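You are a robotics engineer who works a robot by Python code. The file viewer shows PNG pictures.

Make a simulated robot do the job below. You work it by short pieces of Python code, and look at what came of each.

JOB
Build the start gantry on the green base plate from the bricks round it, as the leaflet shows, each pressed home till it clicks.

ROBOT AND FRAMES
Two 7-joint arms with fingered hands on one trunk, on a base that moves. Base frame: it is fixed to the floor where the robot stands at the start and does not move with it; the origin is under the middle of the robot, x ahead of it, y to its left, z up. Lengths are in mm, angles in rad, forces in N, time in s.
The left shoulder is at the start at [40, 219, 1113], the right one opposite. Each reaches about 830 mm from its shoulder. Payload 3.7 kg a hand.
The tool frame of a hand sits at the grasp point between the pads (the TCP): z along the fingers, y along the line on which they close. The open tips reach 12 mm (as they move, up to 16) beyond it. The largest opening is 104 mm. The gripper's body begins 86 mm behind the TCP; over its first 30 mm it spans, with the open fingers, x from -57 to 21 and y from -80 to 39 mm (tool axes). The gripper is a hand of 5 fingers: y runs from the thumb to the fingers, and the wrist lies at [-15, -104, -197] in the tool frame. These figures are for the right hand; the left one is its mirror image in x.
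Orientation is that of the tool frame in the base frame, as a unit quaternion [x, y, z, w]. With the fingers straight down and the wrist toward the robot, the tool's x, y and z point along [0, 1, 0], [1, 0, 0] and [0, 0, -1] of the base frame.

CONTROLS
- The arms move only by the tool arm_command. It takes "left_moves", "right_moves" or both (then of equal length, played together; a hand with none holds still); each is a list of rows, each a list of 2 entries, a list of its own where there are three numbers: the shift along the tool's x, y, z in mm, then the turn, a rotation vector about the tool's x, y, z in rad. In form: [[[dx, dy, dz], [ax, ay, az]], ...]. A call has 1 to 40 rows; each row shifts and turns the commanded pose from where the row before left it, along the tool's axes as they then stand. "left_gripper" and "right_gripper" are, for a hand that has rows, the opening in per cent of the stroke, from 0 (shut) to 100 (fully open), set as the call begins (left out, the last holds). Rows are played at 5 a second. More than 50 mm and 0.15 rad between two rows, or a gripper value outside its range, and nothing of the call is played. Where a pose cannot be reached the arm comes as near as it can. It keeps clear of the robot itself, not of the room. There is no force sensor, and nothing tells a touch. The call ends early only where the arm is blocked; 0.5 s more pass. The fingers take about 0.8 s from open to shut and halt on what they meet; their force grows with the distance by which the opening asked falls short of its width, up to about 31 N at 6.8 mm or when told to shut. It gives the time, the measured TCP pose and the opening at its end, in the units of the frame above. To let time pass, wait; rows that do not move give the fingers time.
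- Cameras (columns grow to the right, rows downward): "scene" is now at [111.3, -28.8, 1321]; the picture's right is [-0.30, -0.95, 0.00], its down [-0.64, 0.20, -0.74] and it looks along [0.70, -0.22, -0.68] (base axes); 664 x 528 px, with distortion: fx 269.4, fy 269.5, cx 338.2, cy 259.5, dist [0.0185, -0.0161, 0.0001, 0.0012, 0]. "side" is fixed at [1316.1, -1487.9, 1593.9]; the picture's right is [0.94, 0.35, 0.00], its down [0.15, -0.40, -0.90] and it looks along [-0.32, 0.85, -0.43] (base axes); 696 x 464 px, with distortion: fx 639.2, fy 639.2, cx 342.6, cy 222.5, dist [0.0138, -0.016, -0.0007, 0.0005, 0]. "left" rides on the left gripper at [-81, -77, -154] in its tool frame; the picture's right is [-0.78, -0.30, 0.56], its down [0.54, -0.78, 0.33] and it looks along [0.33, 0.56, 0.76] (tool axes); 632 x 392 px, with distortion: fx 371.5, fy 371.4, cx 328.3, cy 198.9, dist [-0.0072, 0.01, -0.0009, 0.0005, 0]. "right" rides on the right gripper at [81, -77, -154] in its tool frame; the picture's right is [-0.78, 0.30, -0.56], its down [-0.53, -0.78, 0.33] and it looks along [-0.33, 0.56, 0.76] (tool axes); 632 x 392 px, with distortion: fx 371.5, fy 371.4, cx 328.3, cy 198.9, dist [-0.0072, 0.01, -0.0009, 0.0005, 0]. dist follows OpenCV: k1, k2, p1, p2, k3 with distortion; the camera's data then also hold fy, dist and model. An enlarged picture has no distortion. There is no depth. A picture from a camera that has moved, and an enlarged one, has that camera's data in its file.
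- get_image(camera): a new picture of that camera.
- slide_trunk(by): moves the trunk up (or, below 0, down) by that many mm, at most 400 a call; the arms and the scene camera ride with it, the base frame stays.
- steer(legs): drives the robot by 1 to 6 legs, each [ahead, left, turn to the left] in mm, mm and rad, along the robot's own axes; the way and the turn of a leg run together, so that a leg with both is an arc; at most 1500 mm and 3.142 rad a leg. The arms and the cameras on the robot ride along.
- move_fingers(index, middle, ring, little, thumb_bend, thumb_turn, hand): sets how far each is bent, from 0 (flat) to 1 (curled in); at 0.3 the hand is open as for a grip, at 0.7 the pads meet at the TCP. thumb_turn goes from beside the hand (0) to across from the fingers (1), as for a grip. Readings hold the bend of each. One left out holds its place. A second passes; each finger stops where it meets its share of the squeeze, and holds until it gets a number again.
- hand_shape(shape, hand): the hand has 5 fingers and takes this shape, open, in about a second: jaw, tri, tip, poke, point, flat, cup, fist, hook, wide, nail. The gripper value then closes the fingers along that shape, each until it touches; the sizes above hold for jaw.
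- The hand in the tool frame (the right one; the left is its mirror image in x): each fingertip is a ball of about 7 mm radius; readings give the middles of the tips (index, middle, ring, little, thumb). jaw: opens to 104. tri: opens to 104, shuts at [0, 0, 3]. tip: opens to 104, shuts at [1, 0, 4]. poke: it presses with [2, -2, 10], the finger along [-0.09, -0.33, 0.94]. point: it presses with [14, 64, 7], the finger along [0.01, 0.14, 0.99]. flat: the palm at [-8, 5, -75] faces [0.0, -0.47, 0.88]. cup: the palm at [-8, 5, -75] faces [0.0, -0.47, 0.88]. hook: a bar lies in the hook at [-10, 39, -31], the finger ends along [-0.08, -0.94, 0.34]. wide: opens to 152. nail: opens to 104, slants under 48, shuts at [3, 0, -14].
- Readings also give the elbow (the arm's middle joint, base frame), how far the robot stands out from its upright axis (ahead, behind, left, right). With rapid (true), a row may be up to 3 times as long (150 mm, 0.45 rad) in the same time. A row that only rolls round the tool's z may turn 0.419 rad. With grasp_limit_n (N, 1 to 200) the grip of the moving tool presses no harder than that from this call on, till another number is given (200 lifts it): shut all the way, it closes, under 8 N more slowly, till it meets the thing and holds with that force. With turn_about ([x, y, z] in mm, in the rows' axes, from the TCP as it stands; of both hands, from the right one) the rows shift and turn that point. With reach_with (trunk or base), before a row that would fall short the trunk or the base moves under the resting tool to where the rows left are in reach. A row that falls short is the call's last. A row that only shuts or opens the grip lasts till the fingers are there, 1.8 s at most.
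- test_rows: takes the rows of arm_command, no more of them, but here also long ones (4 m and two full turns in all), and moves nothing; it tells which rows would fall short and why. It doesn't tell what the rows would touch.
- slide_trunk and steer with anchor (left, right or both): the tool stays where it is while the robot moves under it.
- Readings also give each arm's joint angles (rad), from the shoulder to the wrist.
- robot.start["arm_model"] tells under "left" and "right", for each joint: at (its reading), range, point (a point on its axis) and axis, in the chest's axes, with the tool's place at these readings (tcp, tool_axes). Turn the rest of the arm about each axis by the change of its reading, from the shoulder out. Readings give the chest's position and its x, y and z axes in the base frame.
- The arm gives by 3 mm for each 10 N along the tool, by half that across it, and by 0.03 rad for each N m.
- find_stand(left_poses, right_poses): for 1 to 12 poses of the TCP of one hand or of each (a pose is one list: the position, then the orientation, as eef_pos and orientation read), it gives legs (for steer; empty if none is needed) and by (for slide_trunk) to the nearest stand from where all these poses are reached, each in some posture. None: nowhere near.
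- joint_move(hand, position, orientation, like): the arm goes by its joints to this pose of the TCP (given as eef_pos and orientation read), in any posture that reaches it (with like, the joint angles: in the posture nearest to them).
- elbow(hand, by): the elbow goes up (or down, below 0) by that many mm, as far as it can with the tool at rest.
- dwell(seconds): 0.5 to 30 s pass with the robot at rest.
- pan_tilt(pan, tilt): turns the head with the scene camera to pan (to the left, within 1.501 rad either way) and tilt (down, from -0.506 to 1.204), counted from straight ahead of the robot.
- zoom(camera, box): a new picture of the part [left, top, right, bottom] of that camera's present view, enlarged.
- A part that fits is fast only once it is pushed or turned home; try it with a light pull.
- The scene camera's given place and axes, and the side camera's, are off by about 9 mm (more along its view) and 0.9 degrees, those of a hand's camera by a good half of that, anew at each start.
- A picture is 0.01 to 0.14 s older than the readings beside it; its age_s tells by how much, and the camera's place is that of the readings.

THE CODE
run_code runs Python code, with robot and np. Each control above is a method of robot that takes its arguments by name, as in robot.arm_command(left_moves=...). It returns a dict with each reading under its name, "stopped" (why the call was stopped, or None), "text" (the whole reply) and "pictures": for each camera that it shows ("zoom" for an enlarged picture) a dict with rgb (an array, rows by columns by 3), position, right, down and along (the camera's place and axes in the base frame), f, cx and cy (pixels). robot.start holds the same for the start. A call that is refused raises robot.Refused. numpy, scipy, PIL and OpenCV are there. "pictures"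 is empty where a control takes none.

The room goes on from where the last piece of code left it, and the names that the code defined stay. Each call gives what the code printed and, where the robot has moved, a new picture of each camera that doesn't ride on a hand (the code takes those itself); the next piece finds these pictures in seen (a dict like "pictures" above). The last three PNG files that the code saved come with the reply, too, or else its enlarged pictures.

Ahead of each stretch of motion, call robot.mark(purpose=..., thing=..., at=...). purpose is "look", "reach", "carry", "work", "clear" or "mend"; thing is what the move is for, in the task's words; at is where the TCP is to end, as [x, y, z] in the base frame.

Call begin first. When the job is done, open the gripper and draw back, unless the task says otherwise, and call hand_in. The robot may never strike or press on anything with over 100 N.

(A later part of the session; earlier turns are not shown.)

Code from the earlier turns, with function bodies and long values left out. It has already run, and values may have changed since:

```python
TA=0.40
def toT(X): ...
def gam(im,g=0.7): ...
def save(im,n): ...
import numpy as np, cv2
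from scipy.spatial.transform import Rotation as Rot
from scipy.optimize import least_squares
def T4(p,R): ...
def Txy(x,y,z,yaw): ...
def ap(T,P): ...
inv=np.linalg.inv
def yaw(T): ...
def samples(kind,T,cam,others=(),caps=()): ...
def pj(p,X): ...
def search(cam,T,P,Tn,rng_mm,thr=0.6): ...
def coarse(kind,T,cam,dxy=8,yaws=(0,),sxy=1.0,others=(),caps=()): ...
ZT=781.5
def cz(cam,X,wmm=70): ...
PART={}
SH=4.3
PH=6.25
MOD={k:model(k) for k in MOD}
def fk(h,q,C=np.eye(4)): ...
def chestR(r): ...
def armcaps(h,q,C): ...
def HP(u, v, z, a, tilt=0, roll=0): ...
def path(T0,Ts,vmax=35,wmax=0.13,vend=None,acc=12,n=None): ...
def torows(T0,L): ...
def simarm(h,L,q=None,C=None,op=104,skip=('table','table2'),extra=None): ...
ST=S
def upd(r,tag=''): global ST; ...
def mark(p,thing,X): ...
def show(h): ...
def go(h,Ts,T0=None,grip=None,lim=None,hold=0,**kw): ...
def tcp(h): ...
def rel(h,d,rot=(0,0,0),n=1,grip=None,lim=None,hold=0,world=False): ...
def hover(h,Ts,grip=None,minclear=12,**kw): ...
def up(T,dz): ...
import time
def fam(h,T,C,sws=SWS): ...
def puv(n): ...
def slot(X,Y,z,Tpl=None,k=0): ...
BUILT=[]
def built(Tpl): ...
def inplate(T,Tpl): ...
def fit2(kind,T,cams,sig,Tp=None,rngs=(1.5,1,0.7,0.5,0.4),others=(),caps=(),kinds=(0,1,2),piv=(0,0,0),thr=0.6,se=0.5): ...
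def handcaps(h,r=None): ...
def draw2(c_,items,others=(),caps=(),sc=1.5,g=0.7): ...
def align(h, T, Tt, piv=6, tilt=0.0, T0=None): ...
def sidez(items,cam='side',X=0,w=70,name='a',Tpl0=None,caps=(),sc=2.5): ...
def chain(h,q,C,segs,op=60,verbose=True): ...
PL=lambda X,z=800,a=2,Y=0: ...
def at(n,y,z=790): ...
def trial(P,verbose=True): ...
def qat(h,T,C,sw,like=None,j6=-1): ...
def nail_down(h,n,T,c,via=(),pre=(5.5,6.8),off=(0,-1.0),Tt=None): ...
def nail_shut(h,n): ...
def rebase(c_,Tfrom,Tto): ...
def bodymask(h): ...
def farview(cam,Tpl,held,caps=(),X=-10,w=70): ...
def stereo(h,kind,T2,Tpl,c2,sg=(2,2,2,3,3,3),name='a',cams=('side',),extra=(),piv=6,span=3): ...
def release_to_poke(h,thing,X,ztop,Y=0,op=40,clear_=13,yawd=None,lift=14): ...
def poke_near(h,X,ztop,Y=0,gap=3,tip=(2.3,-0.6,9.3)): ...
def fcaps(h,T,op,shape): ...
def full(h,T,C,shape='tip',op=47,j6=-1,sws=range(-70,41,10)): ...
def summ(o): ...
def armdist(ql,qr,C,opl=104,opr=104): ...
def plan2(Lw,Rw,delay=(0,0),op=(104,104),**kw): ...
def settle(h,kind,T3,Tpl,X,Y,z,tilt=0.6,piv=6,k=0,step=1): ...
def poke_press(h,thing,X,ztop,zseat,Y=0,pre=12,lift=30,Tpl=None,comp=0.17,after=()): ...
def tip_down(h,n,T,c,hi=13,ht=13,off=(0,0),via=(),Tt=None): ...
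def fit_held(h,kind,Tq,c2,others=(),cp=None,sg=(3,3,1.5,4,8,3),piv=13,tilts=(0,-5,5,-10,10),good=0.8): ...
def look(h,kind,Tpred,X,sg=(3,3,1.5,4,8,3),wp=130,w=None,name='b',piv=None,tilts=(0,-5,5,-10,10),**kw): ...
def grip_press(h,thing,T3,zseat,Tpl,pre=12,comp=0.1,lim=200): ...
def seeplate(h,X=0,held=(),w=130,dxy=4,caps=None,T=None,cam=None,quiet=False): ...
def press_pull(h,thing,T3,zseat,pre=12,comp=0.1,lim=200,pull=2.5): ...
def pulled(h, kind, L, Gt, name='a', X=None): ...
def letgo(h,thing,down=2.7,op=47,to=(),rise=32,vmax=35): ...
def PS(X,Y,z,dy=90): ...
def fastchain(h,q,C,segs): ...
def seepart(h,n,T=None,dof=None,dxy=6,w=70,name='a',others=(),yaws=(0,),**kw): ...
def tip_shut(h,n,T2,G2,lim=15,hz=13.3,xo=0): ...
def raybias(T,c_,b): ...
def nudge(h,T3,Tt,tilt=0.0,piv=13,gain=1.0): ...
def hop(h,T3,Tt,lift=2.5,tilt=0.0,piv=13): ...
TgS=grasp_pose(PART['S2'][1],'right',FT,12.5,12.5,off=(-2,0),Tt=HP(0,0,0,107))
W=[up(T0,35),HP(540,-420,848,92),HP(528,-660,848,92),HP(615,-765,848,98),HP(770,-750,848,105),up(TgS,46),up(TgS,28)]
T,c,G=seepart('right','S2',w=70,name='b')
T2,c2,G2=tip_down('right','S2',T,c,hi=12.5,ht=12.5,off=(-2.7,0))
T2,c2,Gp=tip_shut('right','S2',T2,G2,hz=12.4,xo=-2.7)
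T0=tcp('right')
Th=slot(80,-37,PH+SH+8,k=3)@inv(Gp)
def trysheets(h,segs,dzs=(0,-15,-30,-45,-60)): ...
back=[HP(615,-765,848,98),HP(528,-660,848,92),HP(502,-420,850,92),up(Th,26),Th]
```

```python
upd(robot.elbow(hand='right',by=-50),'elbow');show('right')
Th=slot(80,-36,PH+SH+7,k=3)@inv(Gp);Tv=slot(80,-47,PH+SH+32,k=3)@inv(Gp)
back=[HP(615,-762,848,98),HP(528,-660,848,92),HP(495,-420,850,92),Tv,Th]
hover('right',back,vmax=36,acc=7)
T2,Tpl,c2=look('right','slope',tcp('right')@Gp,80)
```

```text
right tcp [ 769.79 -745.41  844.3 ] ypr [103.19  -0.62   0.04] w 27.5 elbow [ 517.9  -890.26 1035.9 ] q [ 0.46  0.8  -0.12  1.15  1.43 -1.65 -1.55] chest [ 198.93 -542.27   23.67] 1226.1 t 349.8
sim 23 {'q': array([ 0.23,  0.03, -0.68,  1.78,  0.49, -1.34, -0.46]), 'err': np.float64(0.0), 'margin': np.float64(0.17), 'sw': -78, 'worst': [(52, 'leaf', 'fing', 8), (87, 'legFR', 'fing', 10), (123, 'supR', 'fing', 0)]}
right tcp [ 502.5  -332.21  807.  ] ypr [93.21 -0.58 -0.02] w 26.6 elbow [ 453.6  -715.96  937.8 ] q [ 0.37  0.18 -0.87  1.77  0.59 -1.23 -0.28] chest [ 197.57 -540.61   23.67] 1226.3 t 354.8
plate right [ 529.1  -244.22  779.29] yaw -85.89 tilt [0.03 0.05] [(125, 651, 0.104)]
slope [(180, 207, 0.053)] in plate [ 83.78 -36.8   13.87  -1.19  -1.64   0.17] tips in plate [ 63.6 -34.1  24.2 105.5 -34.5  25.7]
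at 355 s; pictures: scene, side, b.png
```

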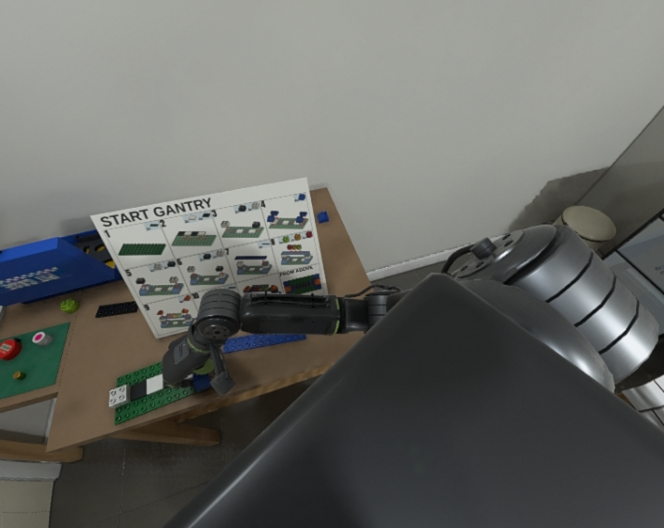

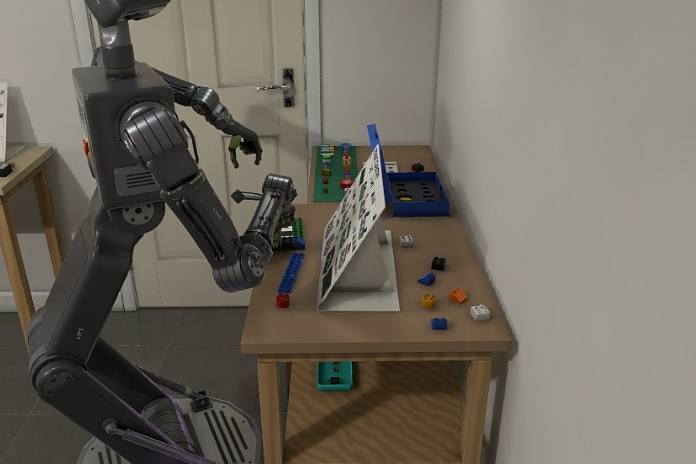

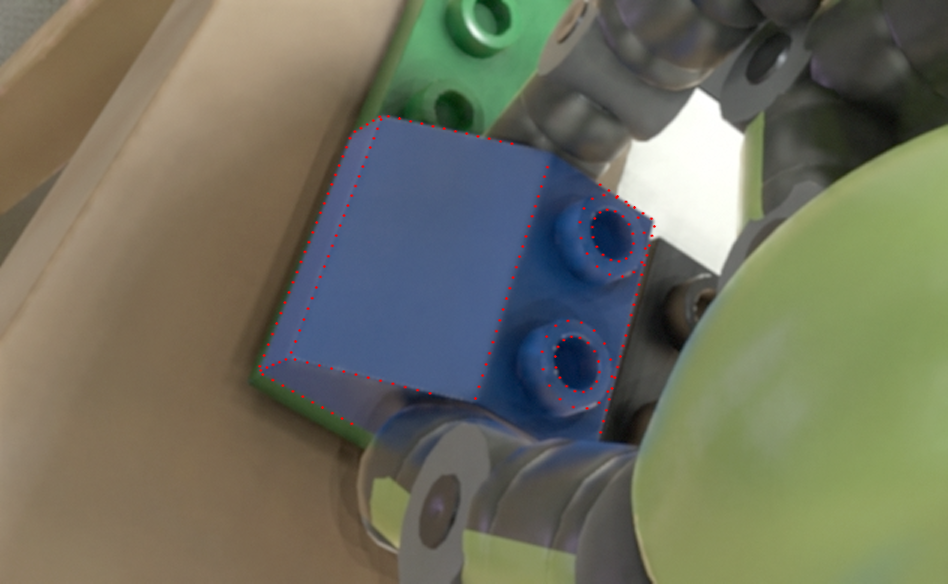

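```python
def fit_asm(T,cams,sig=(4,4,2,0.3,0.3,2),rngs=(2,1.5,1.2,1,0.7,0.5),held=(),caps=(),piv=(0,0,8),se=0.5,parts=None,Tp=None):
    Tp=T if Tp is None else Tp;sg=np.r_[sig[:3],np.radians(sig[3:])];Pv=T4(np.array(piv,float),np.eye(3));Pi=inv(Pv)
    mk=lambda x:Tp@Pv@T4(x[:3]*sg[:3],Rot.from_rotvec(x[3:]*sg[3:]).as_matrix())@Pi
    D=Pi@inv(Tp)@T@Pv;x=np.r_[D[:3,3],Rot.from_matrix(D[:3,:3]).as_rotvec()]/sg
    items=[('green',np.eye(4))]+[(PART[n][0],L) for n,L in BUILT] if parts is None else parts;S=None
    for it,rg in enumerate(rngs):
        obs=[];T=mk(x)
        if it in(0,2):
            S=[]
            for cam in cams:
                Ps,Ts=[],[]
                for i,(k,L) in enumerate(items):
                    P,Tn,K=samples(k,T@L,cam,[(k2,T@L2) for j,(k2,L2) in enumerate(items) if j!=i]+list(held),caps)
                    if len(P): Ps.append(ap(L,P));Ts.append(Tn@L[:3,:3].T)
                P,Tn=np.vstack(Ps),np.vstack(Ts);uv=pj(cam,ap(T,P));H_,W_=cam['rgb'].shape[:2];m=(uv[:,0]>3)&(uv[:,0]<W_-3)&(uv[:,1]>3)&(uv[:,1]<H_-3);S.append((P[m],Tn[m]))
        for cam,(P,Tn) in zip(cams,S):
            if len(P)<3: continue
            q,n,wt,ppm=search(cam,T,P,Tn,rg,0.6);m=wt>0;obs.append((cam,P[m],q[m],n[m],wt[m]*min(1,ppm/4),ppm,len(P)))
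        cs=max(rg*0.3,0.1)
        def f(d):
            T_=mk(x+d);o=[x+d]
            for c_,P,q,n,w,ppm,N in obs:
                e=((pj(c_,ap(T_,P))-q)*n).sum(1)/ppm;o.append(np.sign(e)*cs*np.sqrt(np.log1p((e/cs)**2))*w/se)
            return np.concatenate(o)
        s=least_squares(f,np.zeros(6),max_nfev=20);x=x+s.x
    T=mk(x);st=[]
    for c_,P,q,n,w,ppm,N in obs:
        e=((pj(c_,ap(T,P))-q)*n).sum(1)/ppm;st.append((int((abs(e)<max(0.2,0.7/ppm)).sum()),N,round(float(np.median(abs(e))),3)))
    return T,st,np.sqrt(np.diag(np.linalg.inv(s.jac.T@s.jac)))*np.array(sig),S
def drawS(c_,T,P,sc=1.5):
    im=cv2.resize(gam(c_['rgb'],0.7),None,fx=sc,fy=sc,interpolation=cv2.INTER_CUBIC).copy()
    for p in (pj(c_,ap(T,P))+0.5)*sc-0.5: cv2.circle(im,(int(round(p[0]*16)),int(round(p[1]*16))),11,(255,0,0),-1,cv2.LINE_AA,4)
    return im
def seeasm(h,pts,held=(),caps=None,name=None,w=85,good=0.68,T=None):
    T0=PART['G'][1] if T is None else T;T0=Txy(T0[0,3],T0[1,3],ZT,yaw(T0));cp=handcaps(h) if caps is None else caps
    cams=[cz(h,ap(T0,p),w) for p in pts];best=None;Pv=T4(np.array(pts[0],float),np.eye(3))
    for dz,da in((0,0),(0,1.5),(0,-1.5),(1.5,0),(-1.5,0),(0,3),(0,-3)):
        Tp=up(T0,dz)@Pv@Txy(0,0,0,np.radians(da))@inv(Pv);Tc,s=coarse('green',Tp,cams[-1],4,(0,),sxy=0.7,others=list(held)+built(Tp),caps=cp)
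        Tp,st,sd,S=fit_asm(Tc,cams,held=held,caps=cp,piv=pts[0]);sc=sum(x[0] for x in st)/sum(x[1] for x in st)
        if best is None or sc>best[0]: best=(sc,Tp,st,sd,S)
        if sc>good: break
    sc,Tpl,st,sd,S=best;print('asm',h,toT(Tpl[:3,3]),'yaw %.2f'%np.degrees(yaw(Tpl)-TA),'tilt',np.degrees(Tpl[2,:2]),st,'sd',sd[[0,1,2,5]])
    if name: save(np.vstack([drawS(c_,Tpl,s_[0]) for c_,s_ in zip(cams,S)]),name)
    return Tpl,cams
t0=time.time()
Tpl2,cams=seeasm('right',[(80,-25,15),(0,-15,8)],held=[('slope',T2)],name='a');print(time.time()-t0,inplate(T2,Tpl2))
```

```text
asm right [ 529.57 -244.42  779.27] yaw -86.31 tilt [-0.05 -0.02] [(105, 211, 0.121), (345, 444, 0.065)] sd [0.26 0.18 0.41 0.07]
5.107226133346558 [ 83.8  -36.67  13.95  -1.1   -1.72   0.59]
at 355 s; pictures: a.png
```

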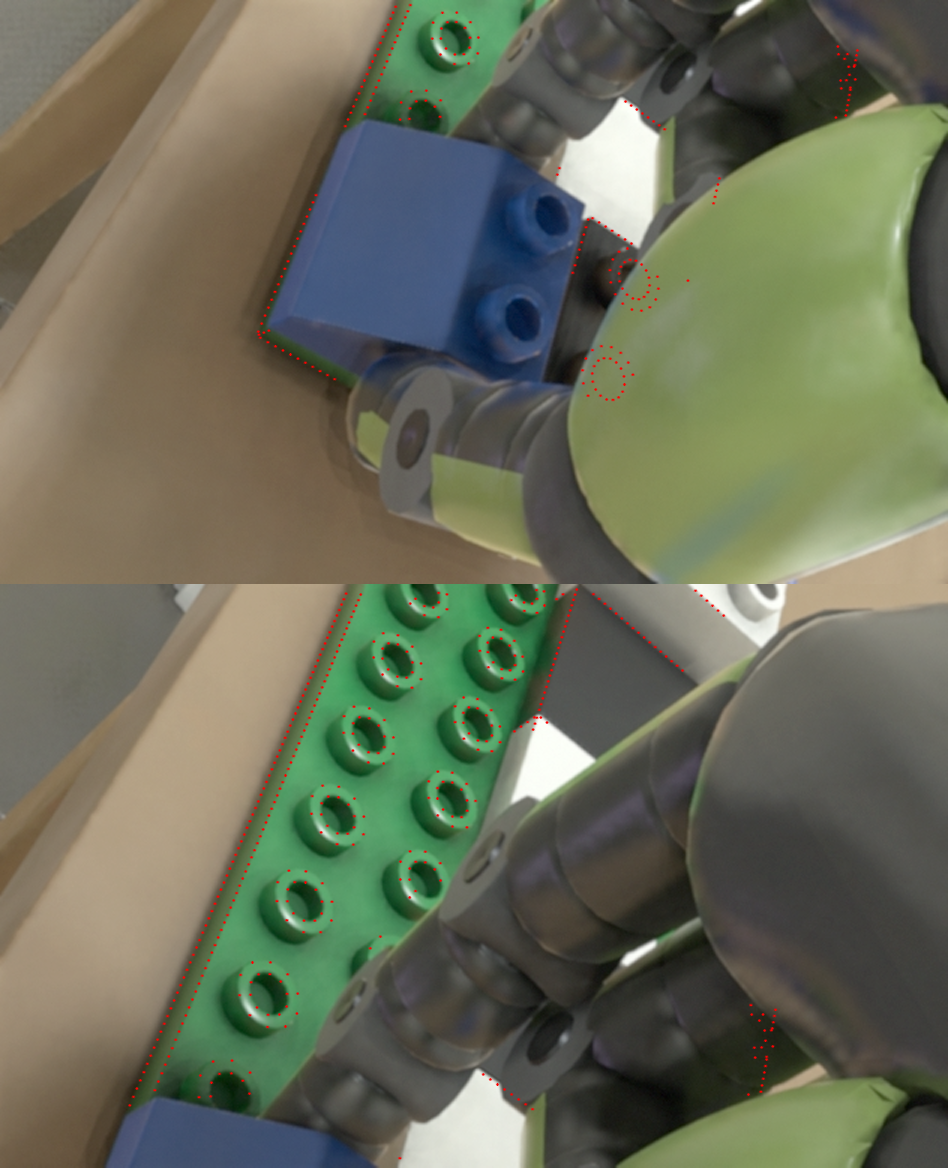

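```python
def look2(h,kind,Tpred,pts,name='b',sg=(3,3,1.5,4,8,3),piv=None,w=None,tilts=(0,-5,5,-10,10),aname=None,bias=0.0):
    H=MOD[kind]['h'];piv=(13 if H>10 else 6) if piv is None else piv;w=(65 if H>10 else 55) if w is None else w;cp=handcaps(h)
    c2=cz(h,ap(Tpred,[0,0,H/2]),w);T2,st=fit_held(h,kind,Tpred,c2,built(PART['G'][1]),cp,sg,piv,tilts)
    Tpl,cams=seeasm(h,pts,held=[(kind,T2)],name=aname);PART['G'][1]=Tpl
    T2,st,sd=fit2(kind,T2,[c2],sg,caps=cp,others=built(Tpl),piv=(0,0,piv),rngs=(0.7,0.5,0.4));T2=raybias(T2,c2,bias)
    print(kind,st,'in plate',inplate(T2,Tpl),'tips in plate',ap(inv(Tpl)@tcp(h),np.array(ST[h+'_fingertips'])[[0,4]]).ravel().round(1))
    if name: save(draw2(c2,[(kind,T2)],others=built(Tpl),caps=cp),name)
    return T2,Tpl,c2
Tpl=Tpl2;PART['G'][1]=Tpl;T3=raybias(T2,c2,0.2)
T0=tcp('right');Tn=align('right',T3,slot(80,-32.5,11.6,k=3),tilt=1,T0=T0,piv=13);Gt=inv(T0)@T3
go('right',[Tn],T0=T0,vmax=2.5,acc=2.5);show('right')
PTS=[(80,-25,15),(0,-15,8)]
T2,Tpl,c2=look2('right','slope',tcp('right')@Gt,PTS,bias=0.2)
```

```text
right tcp [ 505.77 -326.53  805.9 ] ypr [92.76 -2.33 -1.12] w 26.6 elbow [ 453.9  -718.58  934.8 ] q [ 0.36  0.18 -0.87  1.77  0.58 -1.18 -0.28] chest [ 197.53 -540.71   23.67] 1226.3 t 355.7
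asm right [ 528.78 -244.45  779.97] yaw -86.30 tilt [-0.01  0.1 ] [(146, 232, 0.098), (391, 492, 0.063)] sd [0.23 0.16 0.38 0.06]
slope [(175, 207, 0.071)] in plate [ 78.67 -33.88  12.19  -0.85   0.44  -2.56] tips in plate [ 58.9 -30.5  23.5 100.8 -32.4  23.3]
at 356 s; pictures: scene, side, b.png
```

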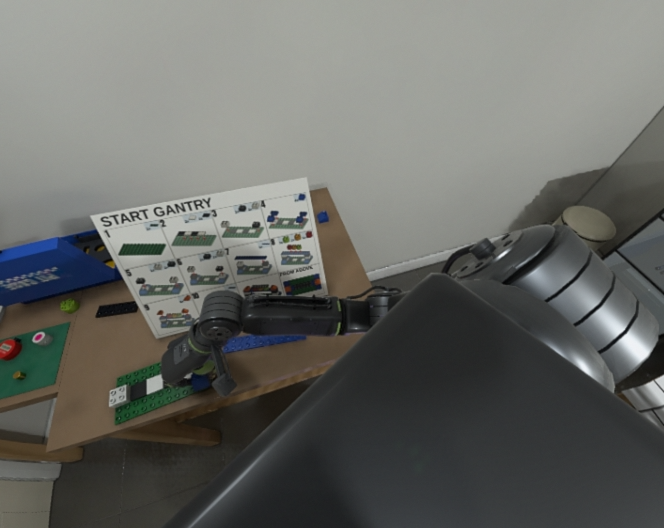

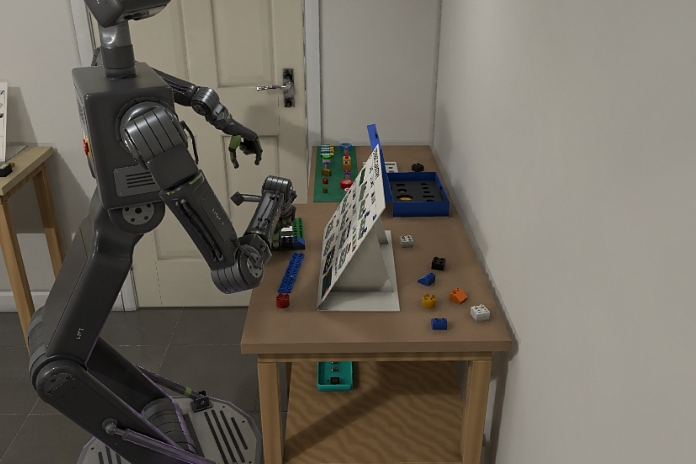

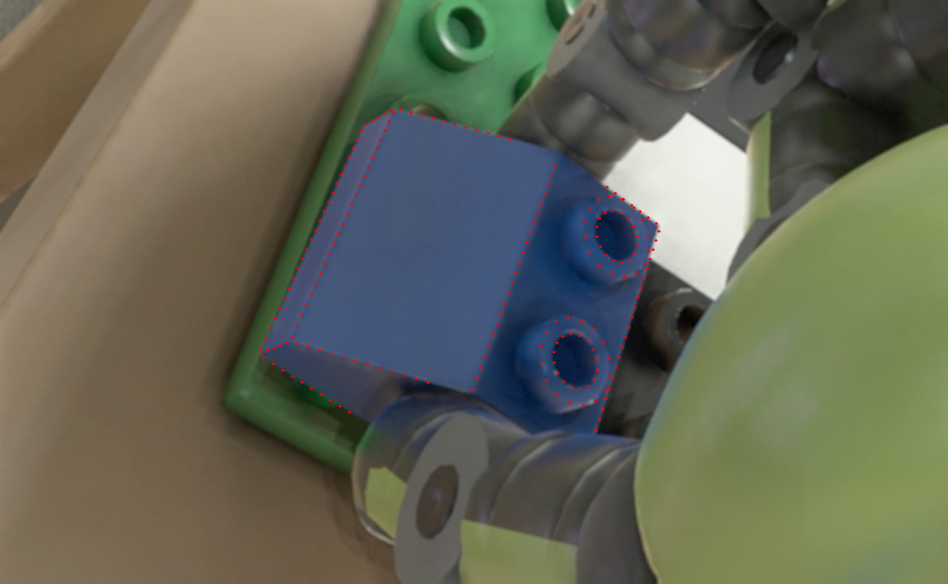

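```python
Tq=nudge('right',T2,slot(79.9,-32.0,10.0,k=3),tilt=0.8)
T2,Tpl,c2=look2('right','slope',Tq,PTS,bias=0.2)
```

```text
move [-1.72 -1.    2.12  0.29 -0.57 -2.59]
right tcp [ 508.44 -328.42  804.6 ] ypr [95.49 -2.   -1.92] w 26.5 elbow [ 458.15 -719.07  939.5 ] q [ 0.38  0.19 -0.88  1.76  0.61 -1.18 -0.33] chest [ 197.62 -540.74   23.67] 1226.3 t 356.4
asm right [ 529.15 -243.81  779.98] yaw -86.10 tilt [-0.04  0.03] [(181, 272, 0.075), (361, 483, 0.071)] sd [0.22 0.15 0.38 0.06]
slope [(171, 207, 0.062)] in plate [ 80.61 -32.52  11.07  -0.69  -0.25   0.16] tips in plate [ 60.5 -30.2  22.  102.4 -30.2  22.1]
at 356 s; pictures: scene, side, b.png
```

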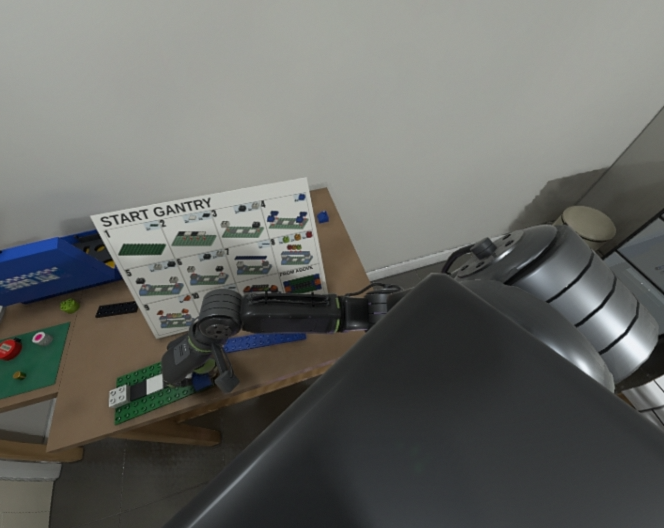

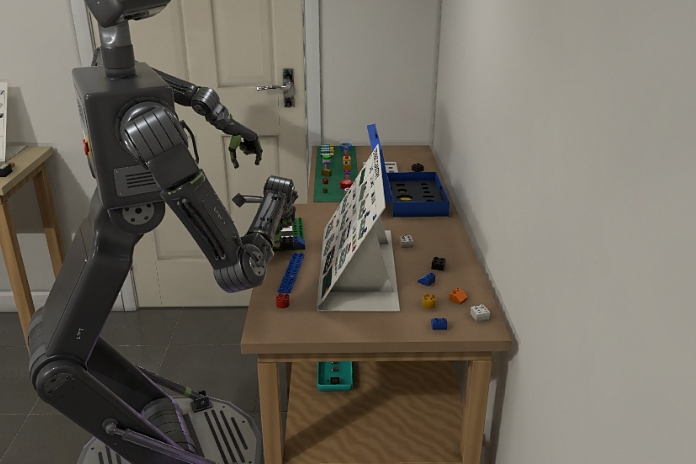

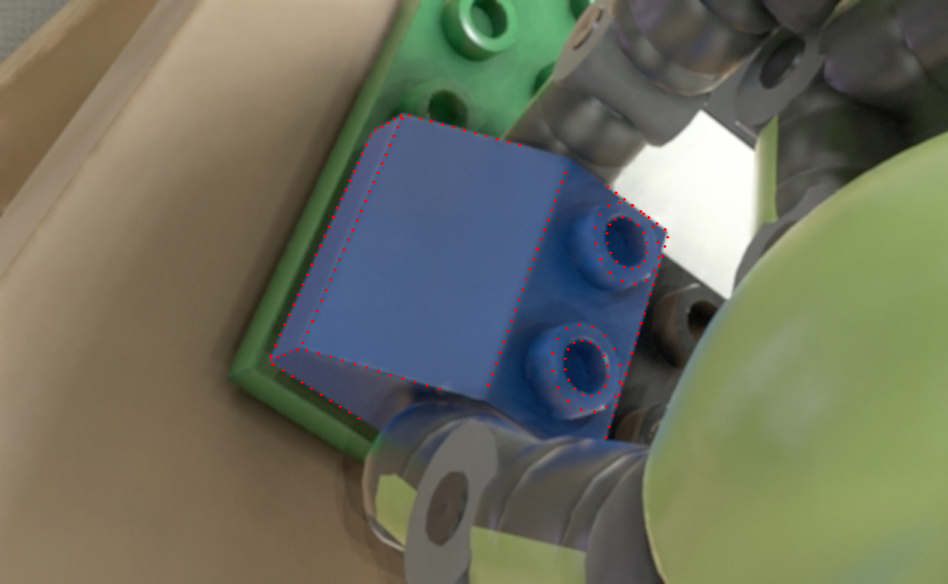

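```python
mark('work','blue slope',up(tcp('right'),-4)[:3,3])
Gt=inv(tcp('right'))@T2
rel('right',Tpl[:3,:3]@[-0.2,0.3,-3],n=2,world=True)
T2,Tpl,c2=look2('right','slope',tcp('right')@Gt,PTS,bias=0.2)
```

```text
asm right [ 528.48 -243.81  779.08] yaw -86.16 tilt [-0.09  0.05] [(183, 275, 0.063), (358, 484, 0.066)] sd [0.22 0.14 0.36 0.06]
slope [(174, 206, 0.061)] in plate [ 80.53 -32.44  10.35  -1.33  -0.11  -0.07] tips in plate [ 60.9 -30.2  21.1 102.2 -30.   20.9]
at 357 s; pictures: scene, side, b.png
```

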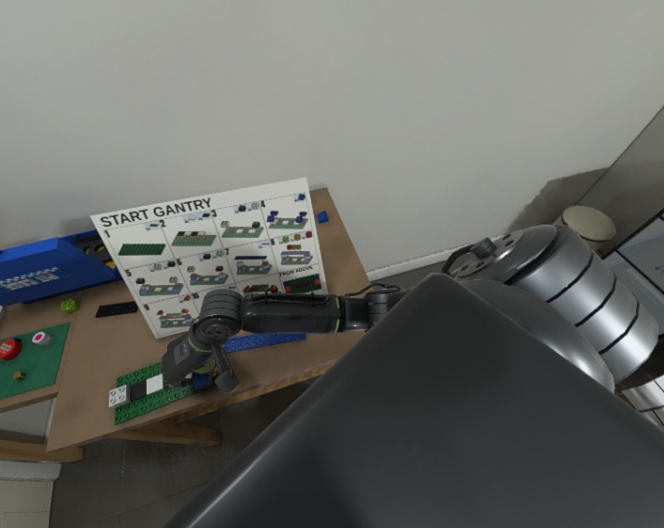

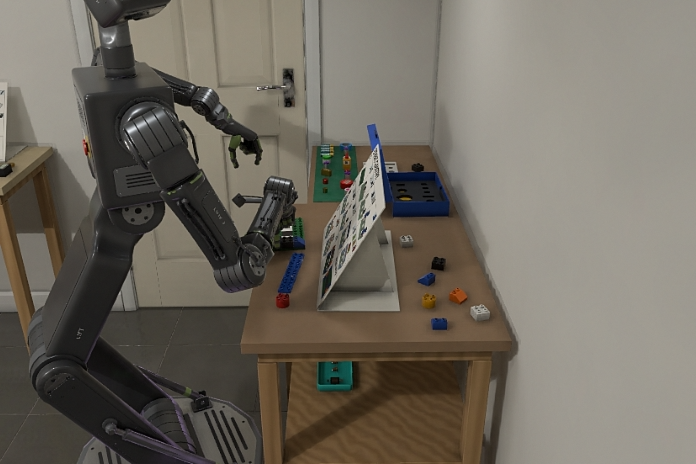

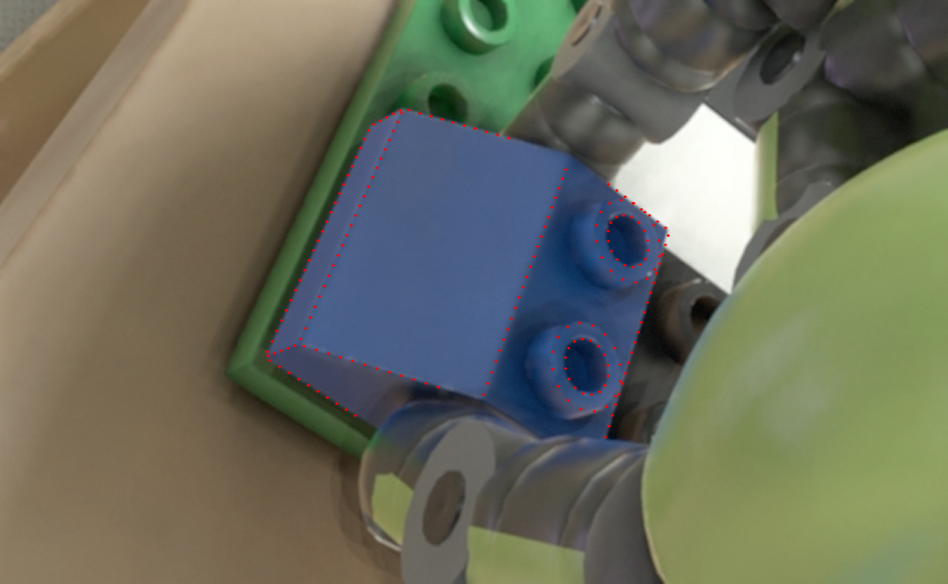

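```python
def press2(h,thing,travel,pre=12,have=0,comp=0.1,lim=200,back=1.0,dxy=(0,0,0)):
    T0=tcp(h);Tb=up(T0,-(travel+pre-have));Tb[:3,3]+=np.array(dxy)-T0[:3,1]*comp*pre
    mark('work',thing,up(T0,-travel)[:3,3]);L=path(T0,[Tb],vmax=4,acc=2)+[Tb]+path(Tb,[up(T0,-travel+have-back)],vmax=6,acc=3)
    upd(robot.arm_command(**{h+'_moves':torows(T0,L),h+'_gripper':0,'grasp_limit_n':lim}),'go');show(h)
Gt=inv(tcp('right'))@T2
press2('right','blue slope',3.0,pre=13,have=2.3)
T2,Tpl,c2=look2('right','slope',tcp('right')@Gt,PTS,bias=0.2,aname='a')
```

```text
right tcp [ 507.16 -328.64  799.4 ] ypr [95.49 -2.   -1.92] w 25.0 elbow [ 452.96 -718.51  939.6 ] q [ 0.38  0.19 -0.89  1.75  0.61 -1.16 -0.34] chest [ 196.37 -542.17   23.68] 1225.2 t 359.0
asm right [ 528.37 -243.46  779.83] yaw -86.16 tilt [-0.11 -0.02] [(137, 224, 0.092), (363, 477, 0.069)] sd [0.25 0.16 0.38 0.06]
slope [(167, 200, 0.062)] in plate [ 80.   -32.12   7.08  -0.32   1.8   -0.06] tips in plate [ 62.7 -29.9  19.  102.1 -29.6  17.7]
at 359 s; pictures: scene, side, a.png, b.png
```

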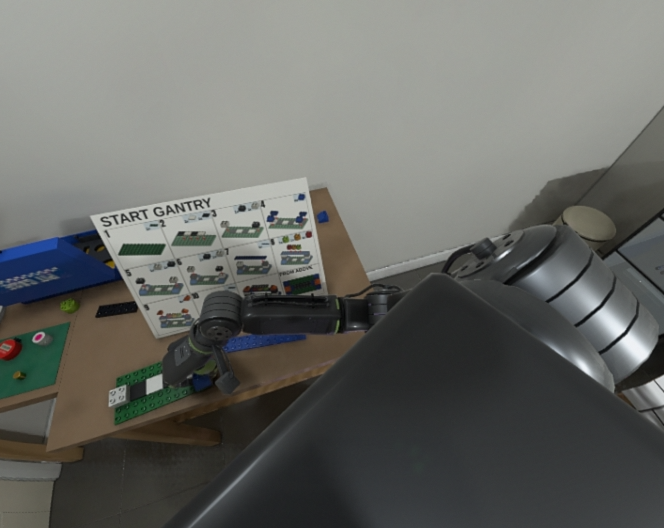

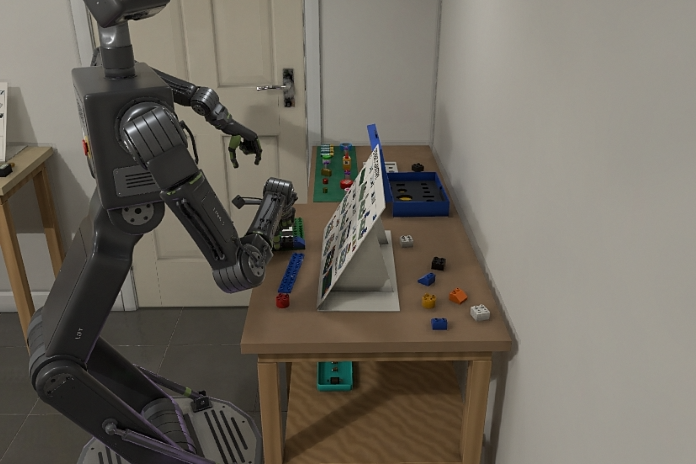

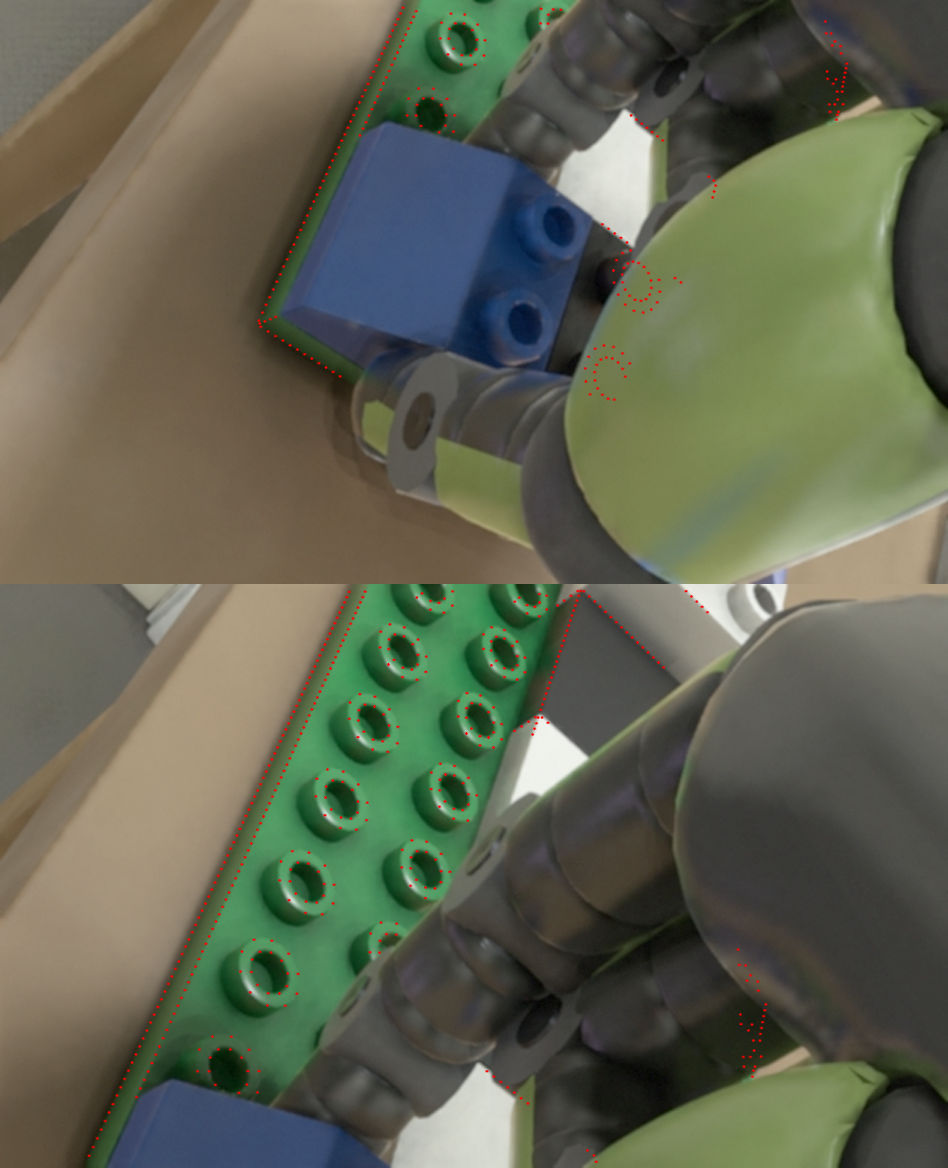

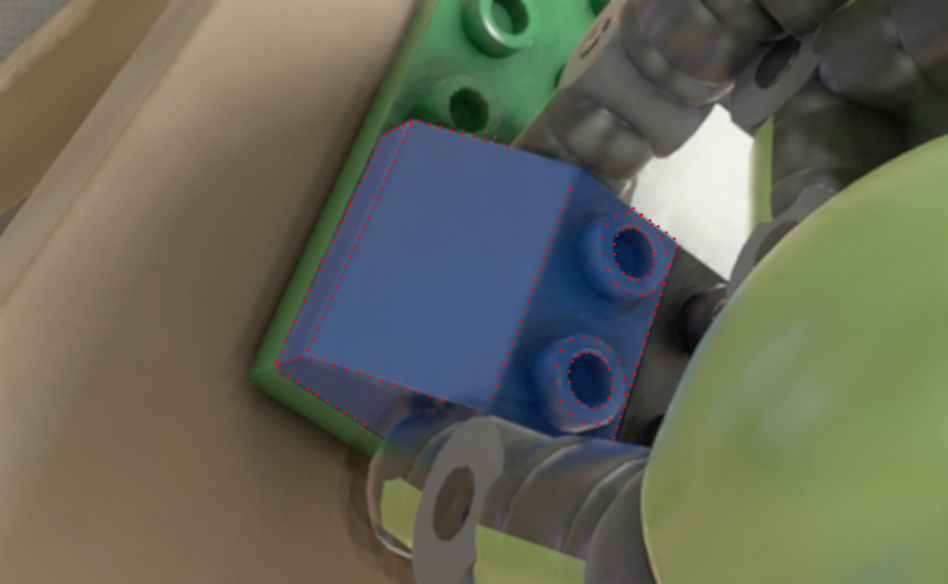

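```python
def finger_press(h,thing,X,Y,ztop,pre=12,op=42,rise=22,lift=28,comp=0.1,drop=0.7,release=True):
    # press with the index tip of the open pinch; ztop is the height of the seated face it touches
    Tpl=PART['G'][1]
    if release:
        mark('clear',thing,tcp(h)[:3,3]);upd(robot.arm_command(**{h+'_moves':[[[0,0,0],[0,0,0]]],h+'_gripper':op,'grasp_limit_n':200}),'go')
        Tpl,_=seeplate(h,X*0.5,quiet=True,w=160) if False else (Tpl,None)
    T0=tcp(h);R=HP(0,0,0,np.degrees(np.arctan2(T0[1,1],T0[0,1])-TA))[:3,:3];f=np.array(ST[h+'_fingertips'][0]);tip=np.array([0.3*np.sign(f[0]+1e-9),f[1],3.8+6.5])
    at_=lambda z,dy=0:T4(ap(Tpl,[X,Y,z])-R@(tip+[0,dy,0]),R)
    Tb=at_(ztop-drop+1.3-pre,comp*pre);mark('work',thing,at_(ztop)[:3,3])
    L=path(T0,[up(T0,rise),at_(ztop+7),at_(ztop+2)],vmax=12,acc=6,vend=4)+path(at_(ztop+2),[Tb],vmax=4,acc=4)+[Tb]+path(Tb,[at_(ztop+2),at_(ztop+lift)],vmax=14,acc=6)
    print(len(L),simarm(h,L,op=op)['margin']);upd(robot.arm_command(**{h+'_moves':torows(T0,L)}),'go');show(h)
finger_press('right','blue slope',72,-24,30.0,rise=24)
Tq=slot(80,-32,6.6,k=3)
Tpl,cams=seeasm('right',[(80,-25,15),(0,-15,8)],held=[('slope',Tq)]);PART['G'][1]=Tpl
c2=cz('right',ap(slot(80,-32,6.6,k=3),[0,0,10]),65)
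for sg in[(2,2,3,3,3,2),(0.01,0.01,3,3,3,0.01)]:
    T2,st,sd=fit2('slope',slot(80,-32,6.6,k=3),[c2],sg,caps=handcaps('right'),others=built(Tpl));print(st,inplate(T2,Tpl),sd)
save(draw2(c2,[('slope',T2)],others=built(Tpl),caps=handcaps('right')),'b')
c_,Tp=sidez([('slope',Txy(80,-32,6.6,-np.pi/2))],X=30,caps=bodymask('right'),sc=1.5)
```

```text
16 0.59
right tcp [ 511.99 -349.57  849.7 ] ypr [95.32  0.36 -0.03] w 41.6 elbow [ 477.66 -720.16  947.6 ] q [ 0.44  0.23 -0.84  1.88  0.69 -1.35 -0.26] chest [ 198.58 -540.28   23.67] 1225.1 t 363.9
asm right [ 529.5  -243.05  779.74] yaw -86.07 tilt [-0.03  0.07] [(499, 771, 0.111), (496, 657, 0.066)] sd [0.11 0.09 0.2  0.05]
[(240, 262, 0.039)] [ 80.05 -32.08   6.88  -0.06  -0.    -0.02] [0.17 0.28 0.54 0.4  0.49 0.28]
[(241, 262, 0.052)] [ 80.   -32.     6.74   0.09  -0.03  -0.  ] [0.01 0.01 0.22 0.36 0.35 0.01]
side plate [(543, 744, 0.122)] [ 529.52 -243.23  779.72]
   slope [(97, 238, 0.303)] [ 80.   -32.     6.59] 0.22621896618702775
at 364 s; pictures: scene, side, b.png, a.png
```

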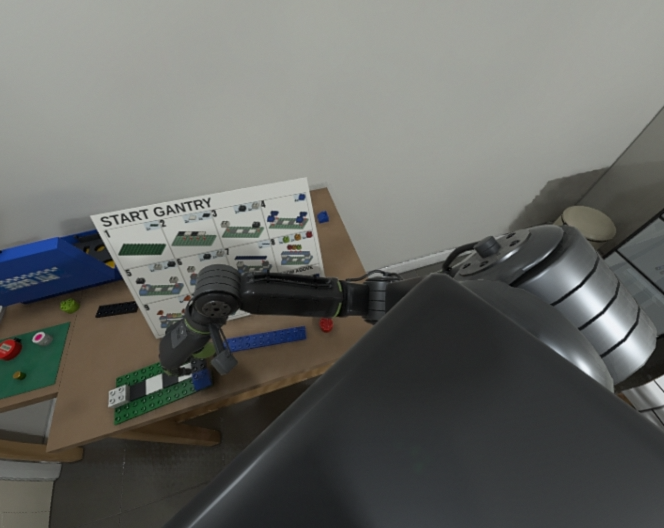

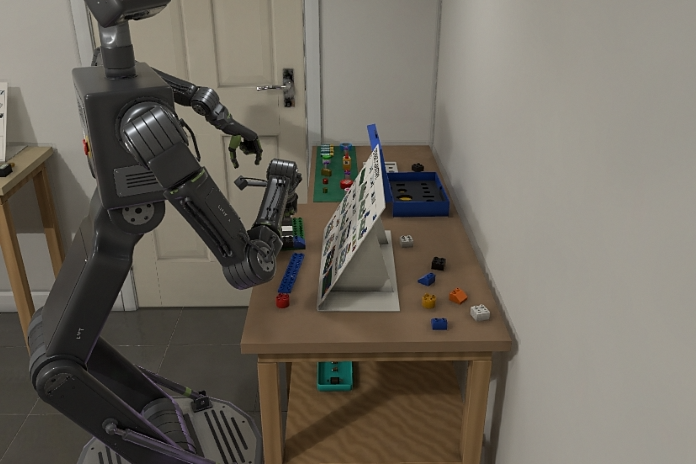

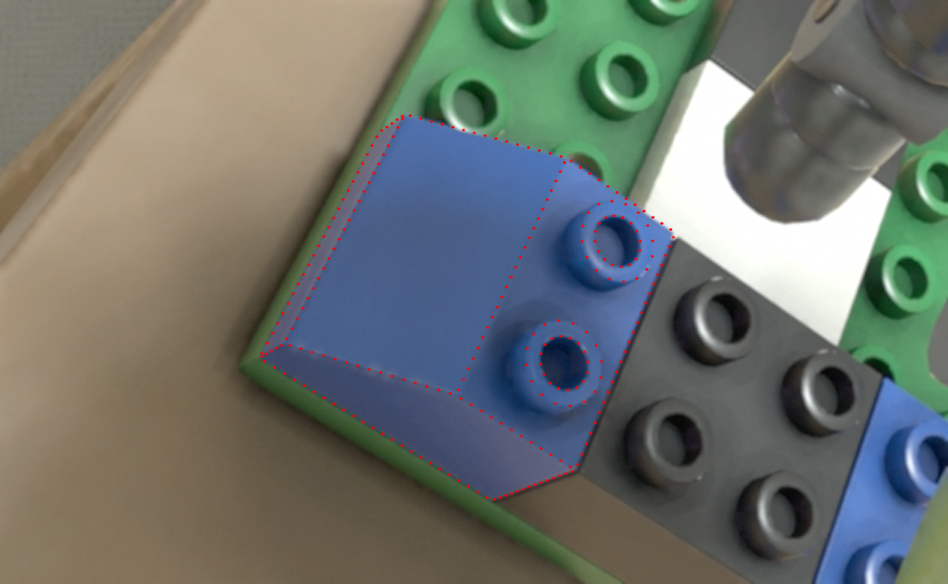

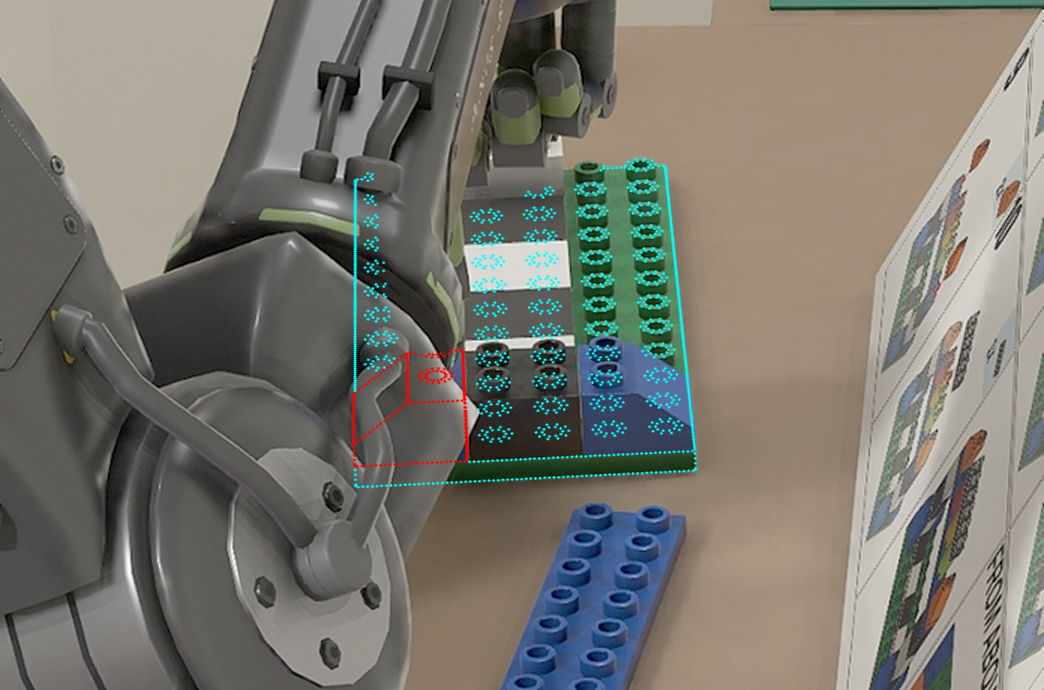

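```python
BUILT.append(('S2',Txy(80,-32,6.4,-np.pi/2)))
print([b[0] for b in BUILT])
```

```text
['BTA', 'WTA', 'BTB', 'WTB', 'W1', 'K1', 'S1', 'S2']
at 364 s; pictures: none, as the robot has not moved
```

```python
r=robot.get_image(camera='scene');im=r['pictures']['scene']['rgb']
r2=robot.get_image(camera='side');im2=r2['pictures']['side']['rgb']
import cv2
save(cv2.resize(im,None,fx=2,fy=2,interpolation=cv2.INTER_CUBIC),'a');save(cv2.resize(im2,None,fx=2,fy=2,interpolation=cv2.INTER_CUBIC),'b')
for n in PART: print(n,PART[n][0],np.round(puv(n),1))
```

```text
W1 brick [678.6 -73.7  22.3]
K1 brick [537.9 -85.4  35. ]
BTA tile [ 615.8 -125.4   10.5]
BTB tile [ 656.1 -175.7  -14.4]
lime round [793.7 -14.5  11.4]
red round [ 536.1 -613.   -16.5]
WTA tile [ 553.8 -719.5    6.3]
K3 brick [975.  256.7  26.5]
WTB tile [ 753.  -703.3   -9.4]
W3 brick [ 863.3 -320.5    6.2]
K2 brick [ 931.3 -448.2  -20.6]
W2 brick [ 986.6 -679.2   14.3]
S1 slope [ 662.3 -710.2  -24. ]
S2 slope [ 818.5 -719.4 -162.7]
S3 slope [ 887.6 -712.2   87.8]
S4 slope [ 889.  -521.4  138.8]
amber round [ 878.5 -626.6   61.6]
O1 slope [ 952.1 -606.   -43.8]
O2 slope [946.1 166.  -64.3]
G green [ 529.5 -243.1  -86.1]
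B12 blue12 [ 552.7 -465.8   81. ]
K6 black6 [ 751.1 -126.9   80.3]
at 364 s; pictures: a.png, b.png
```

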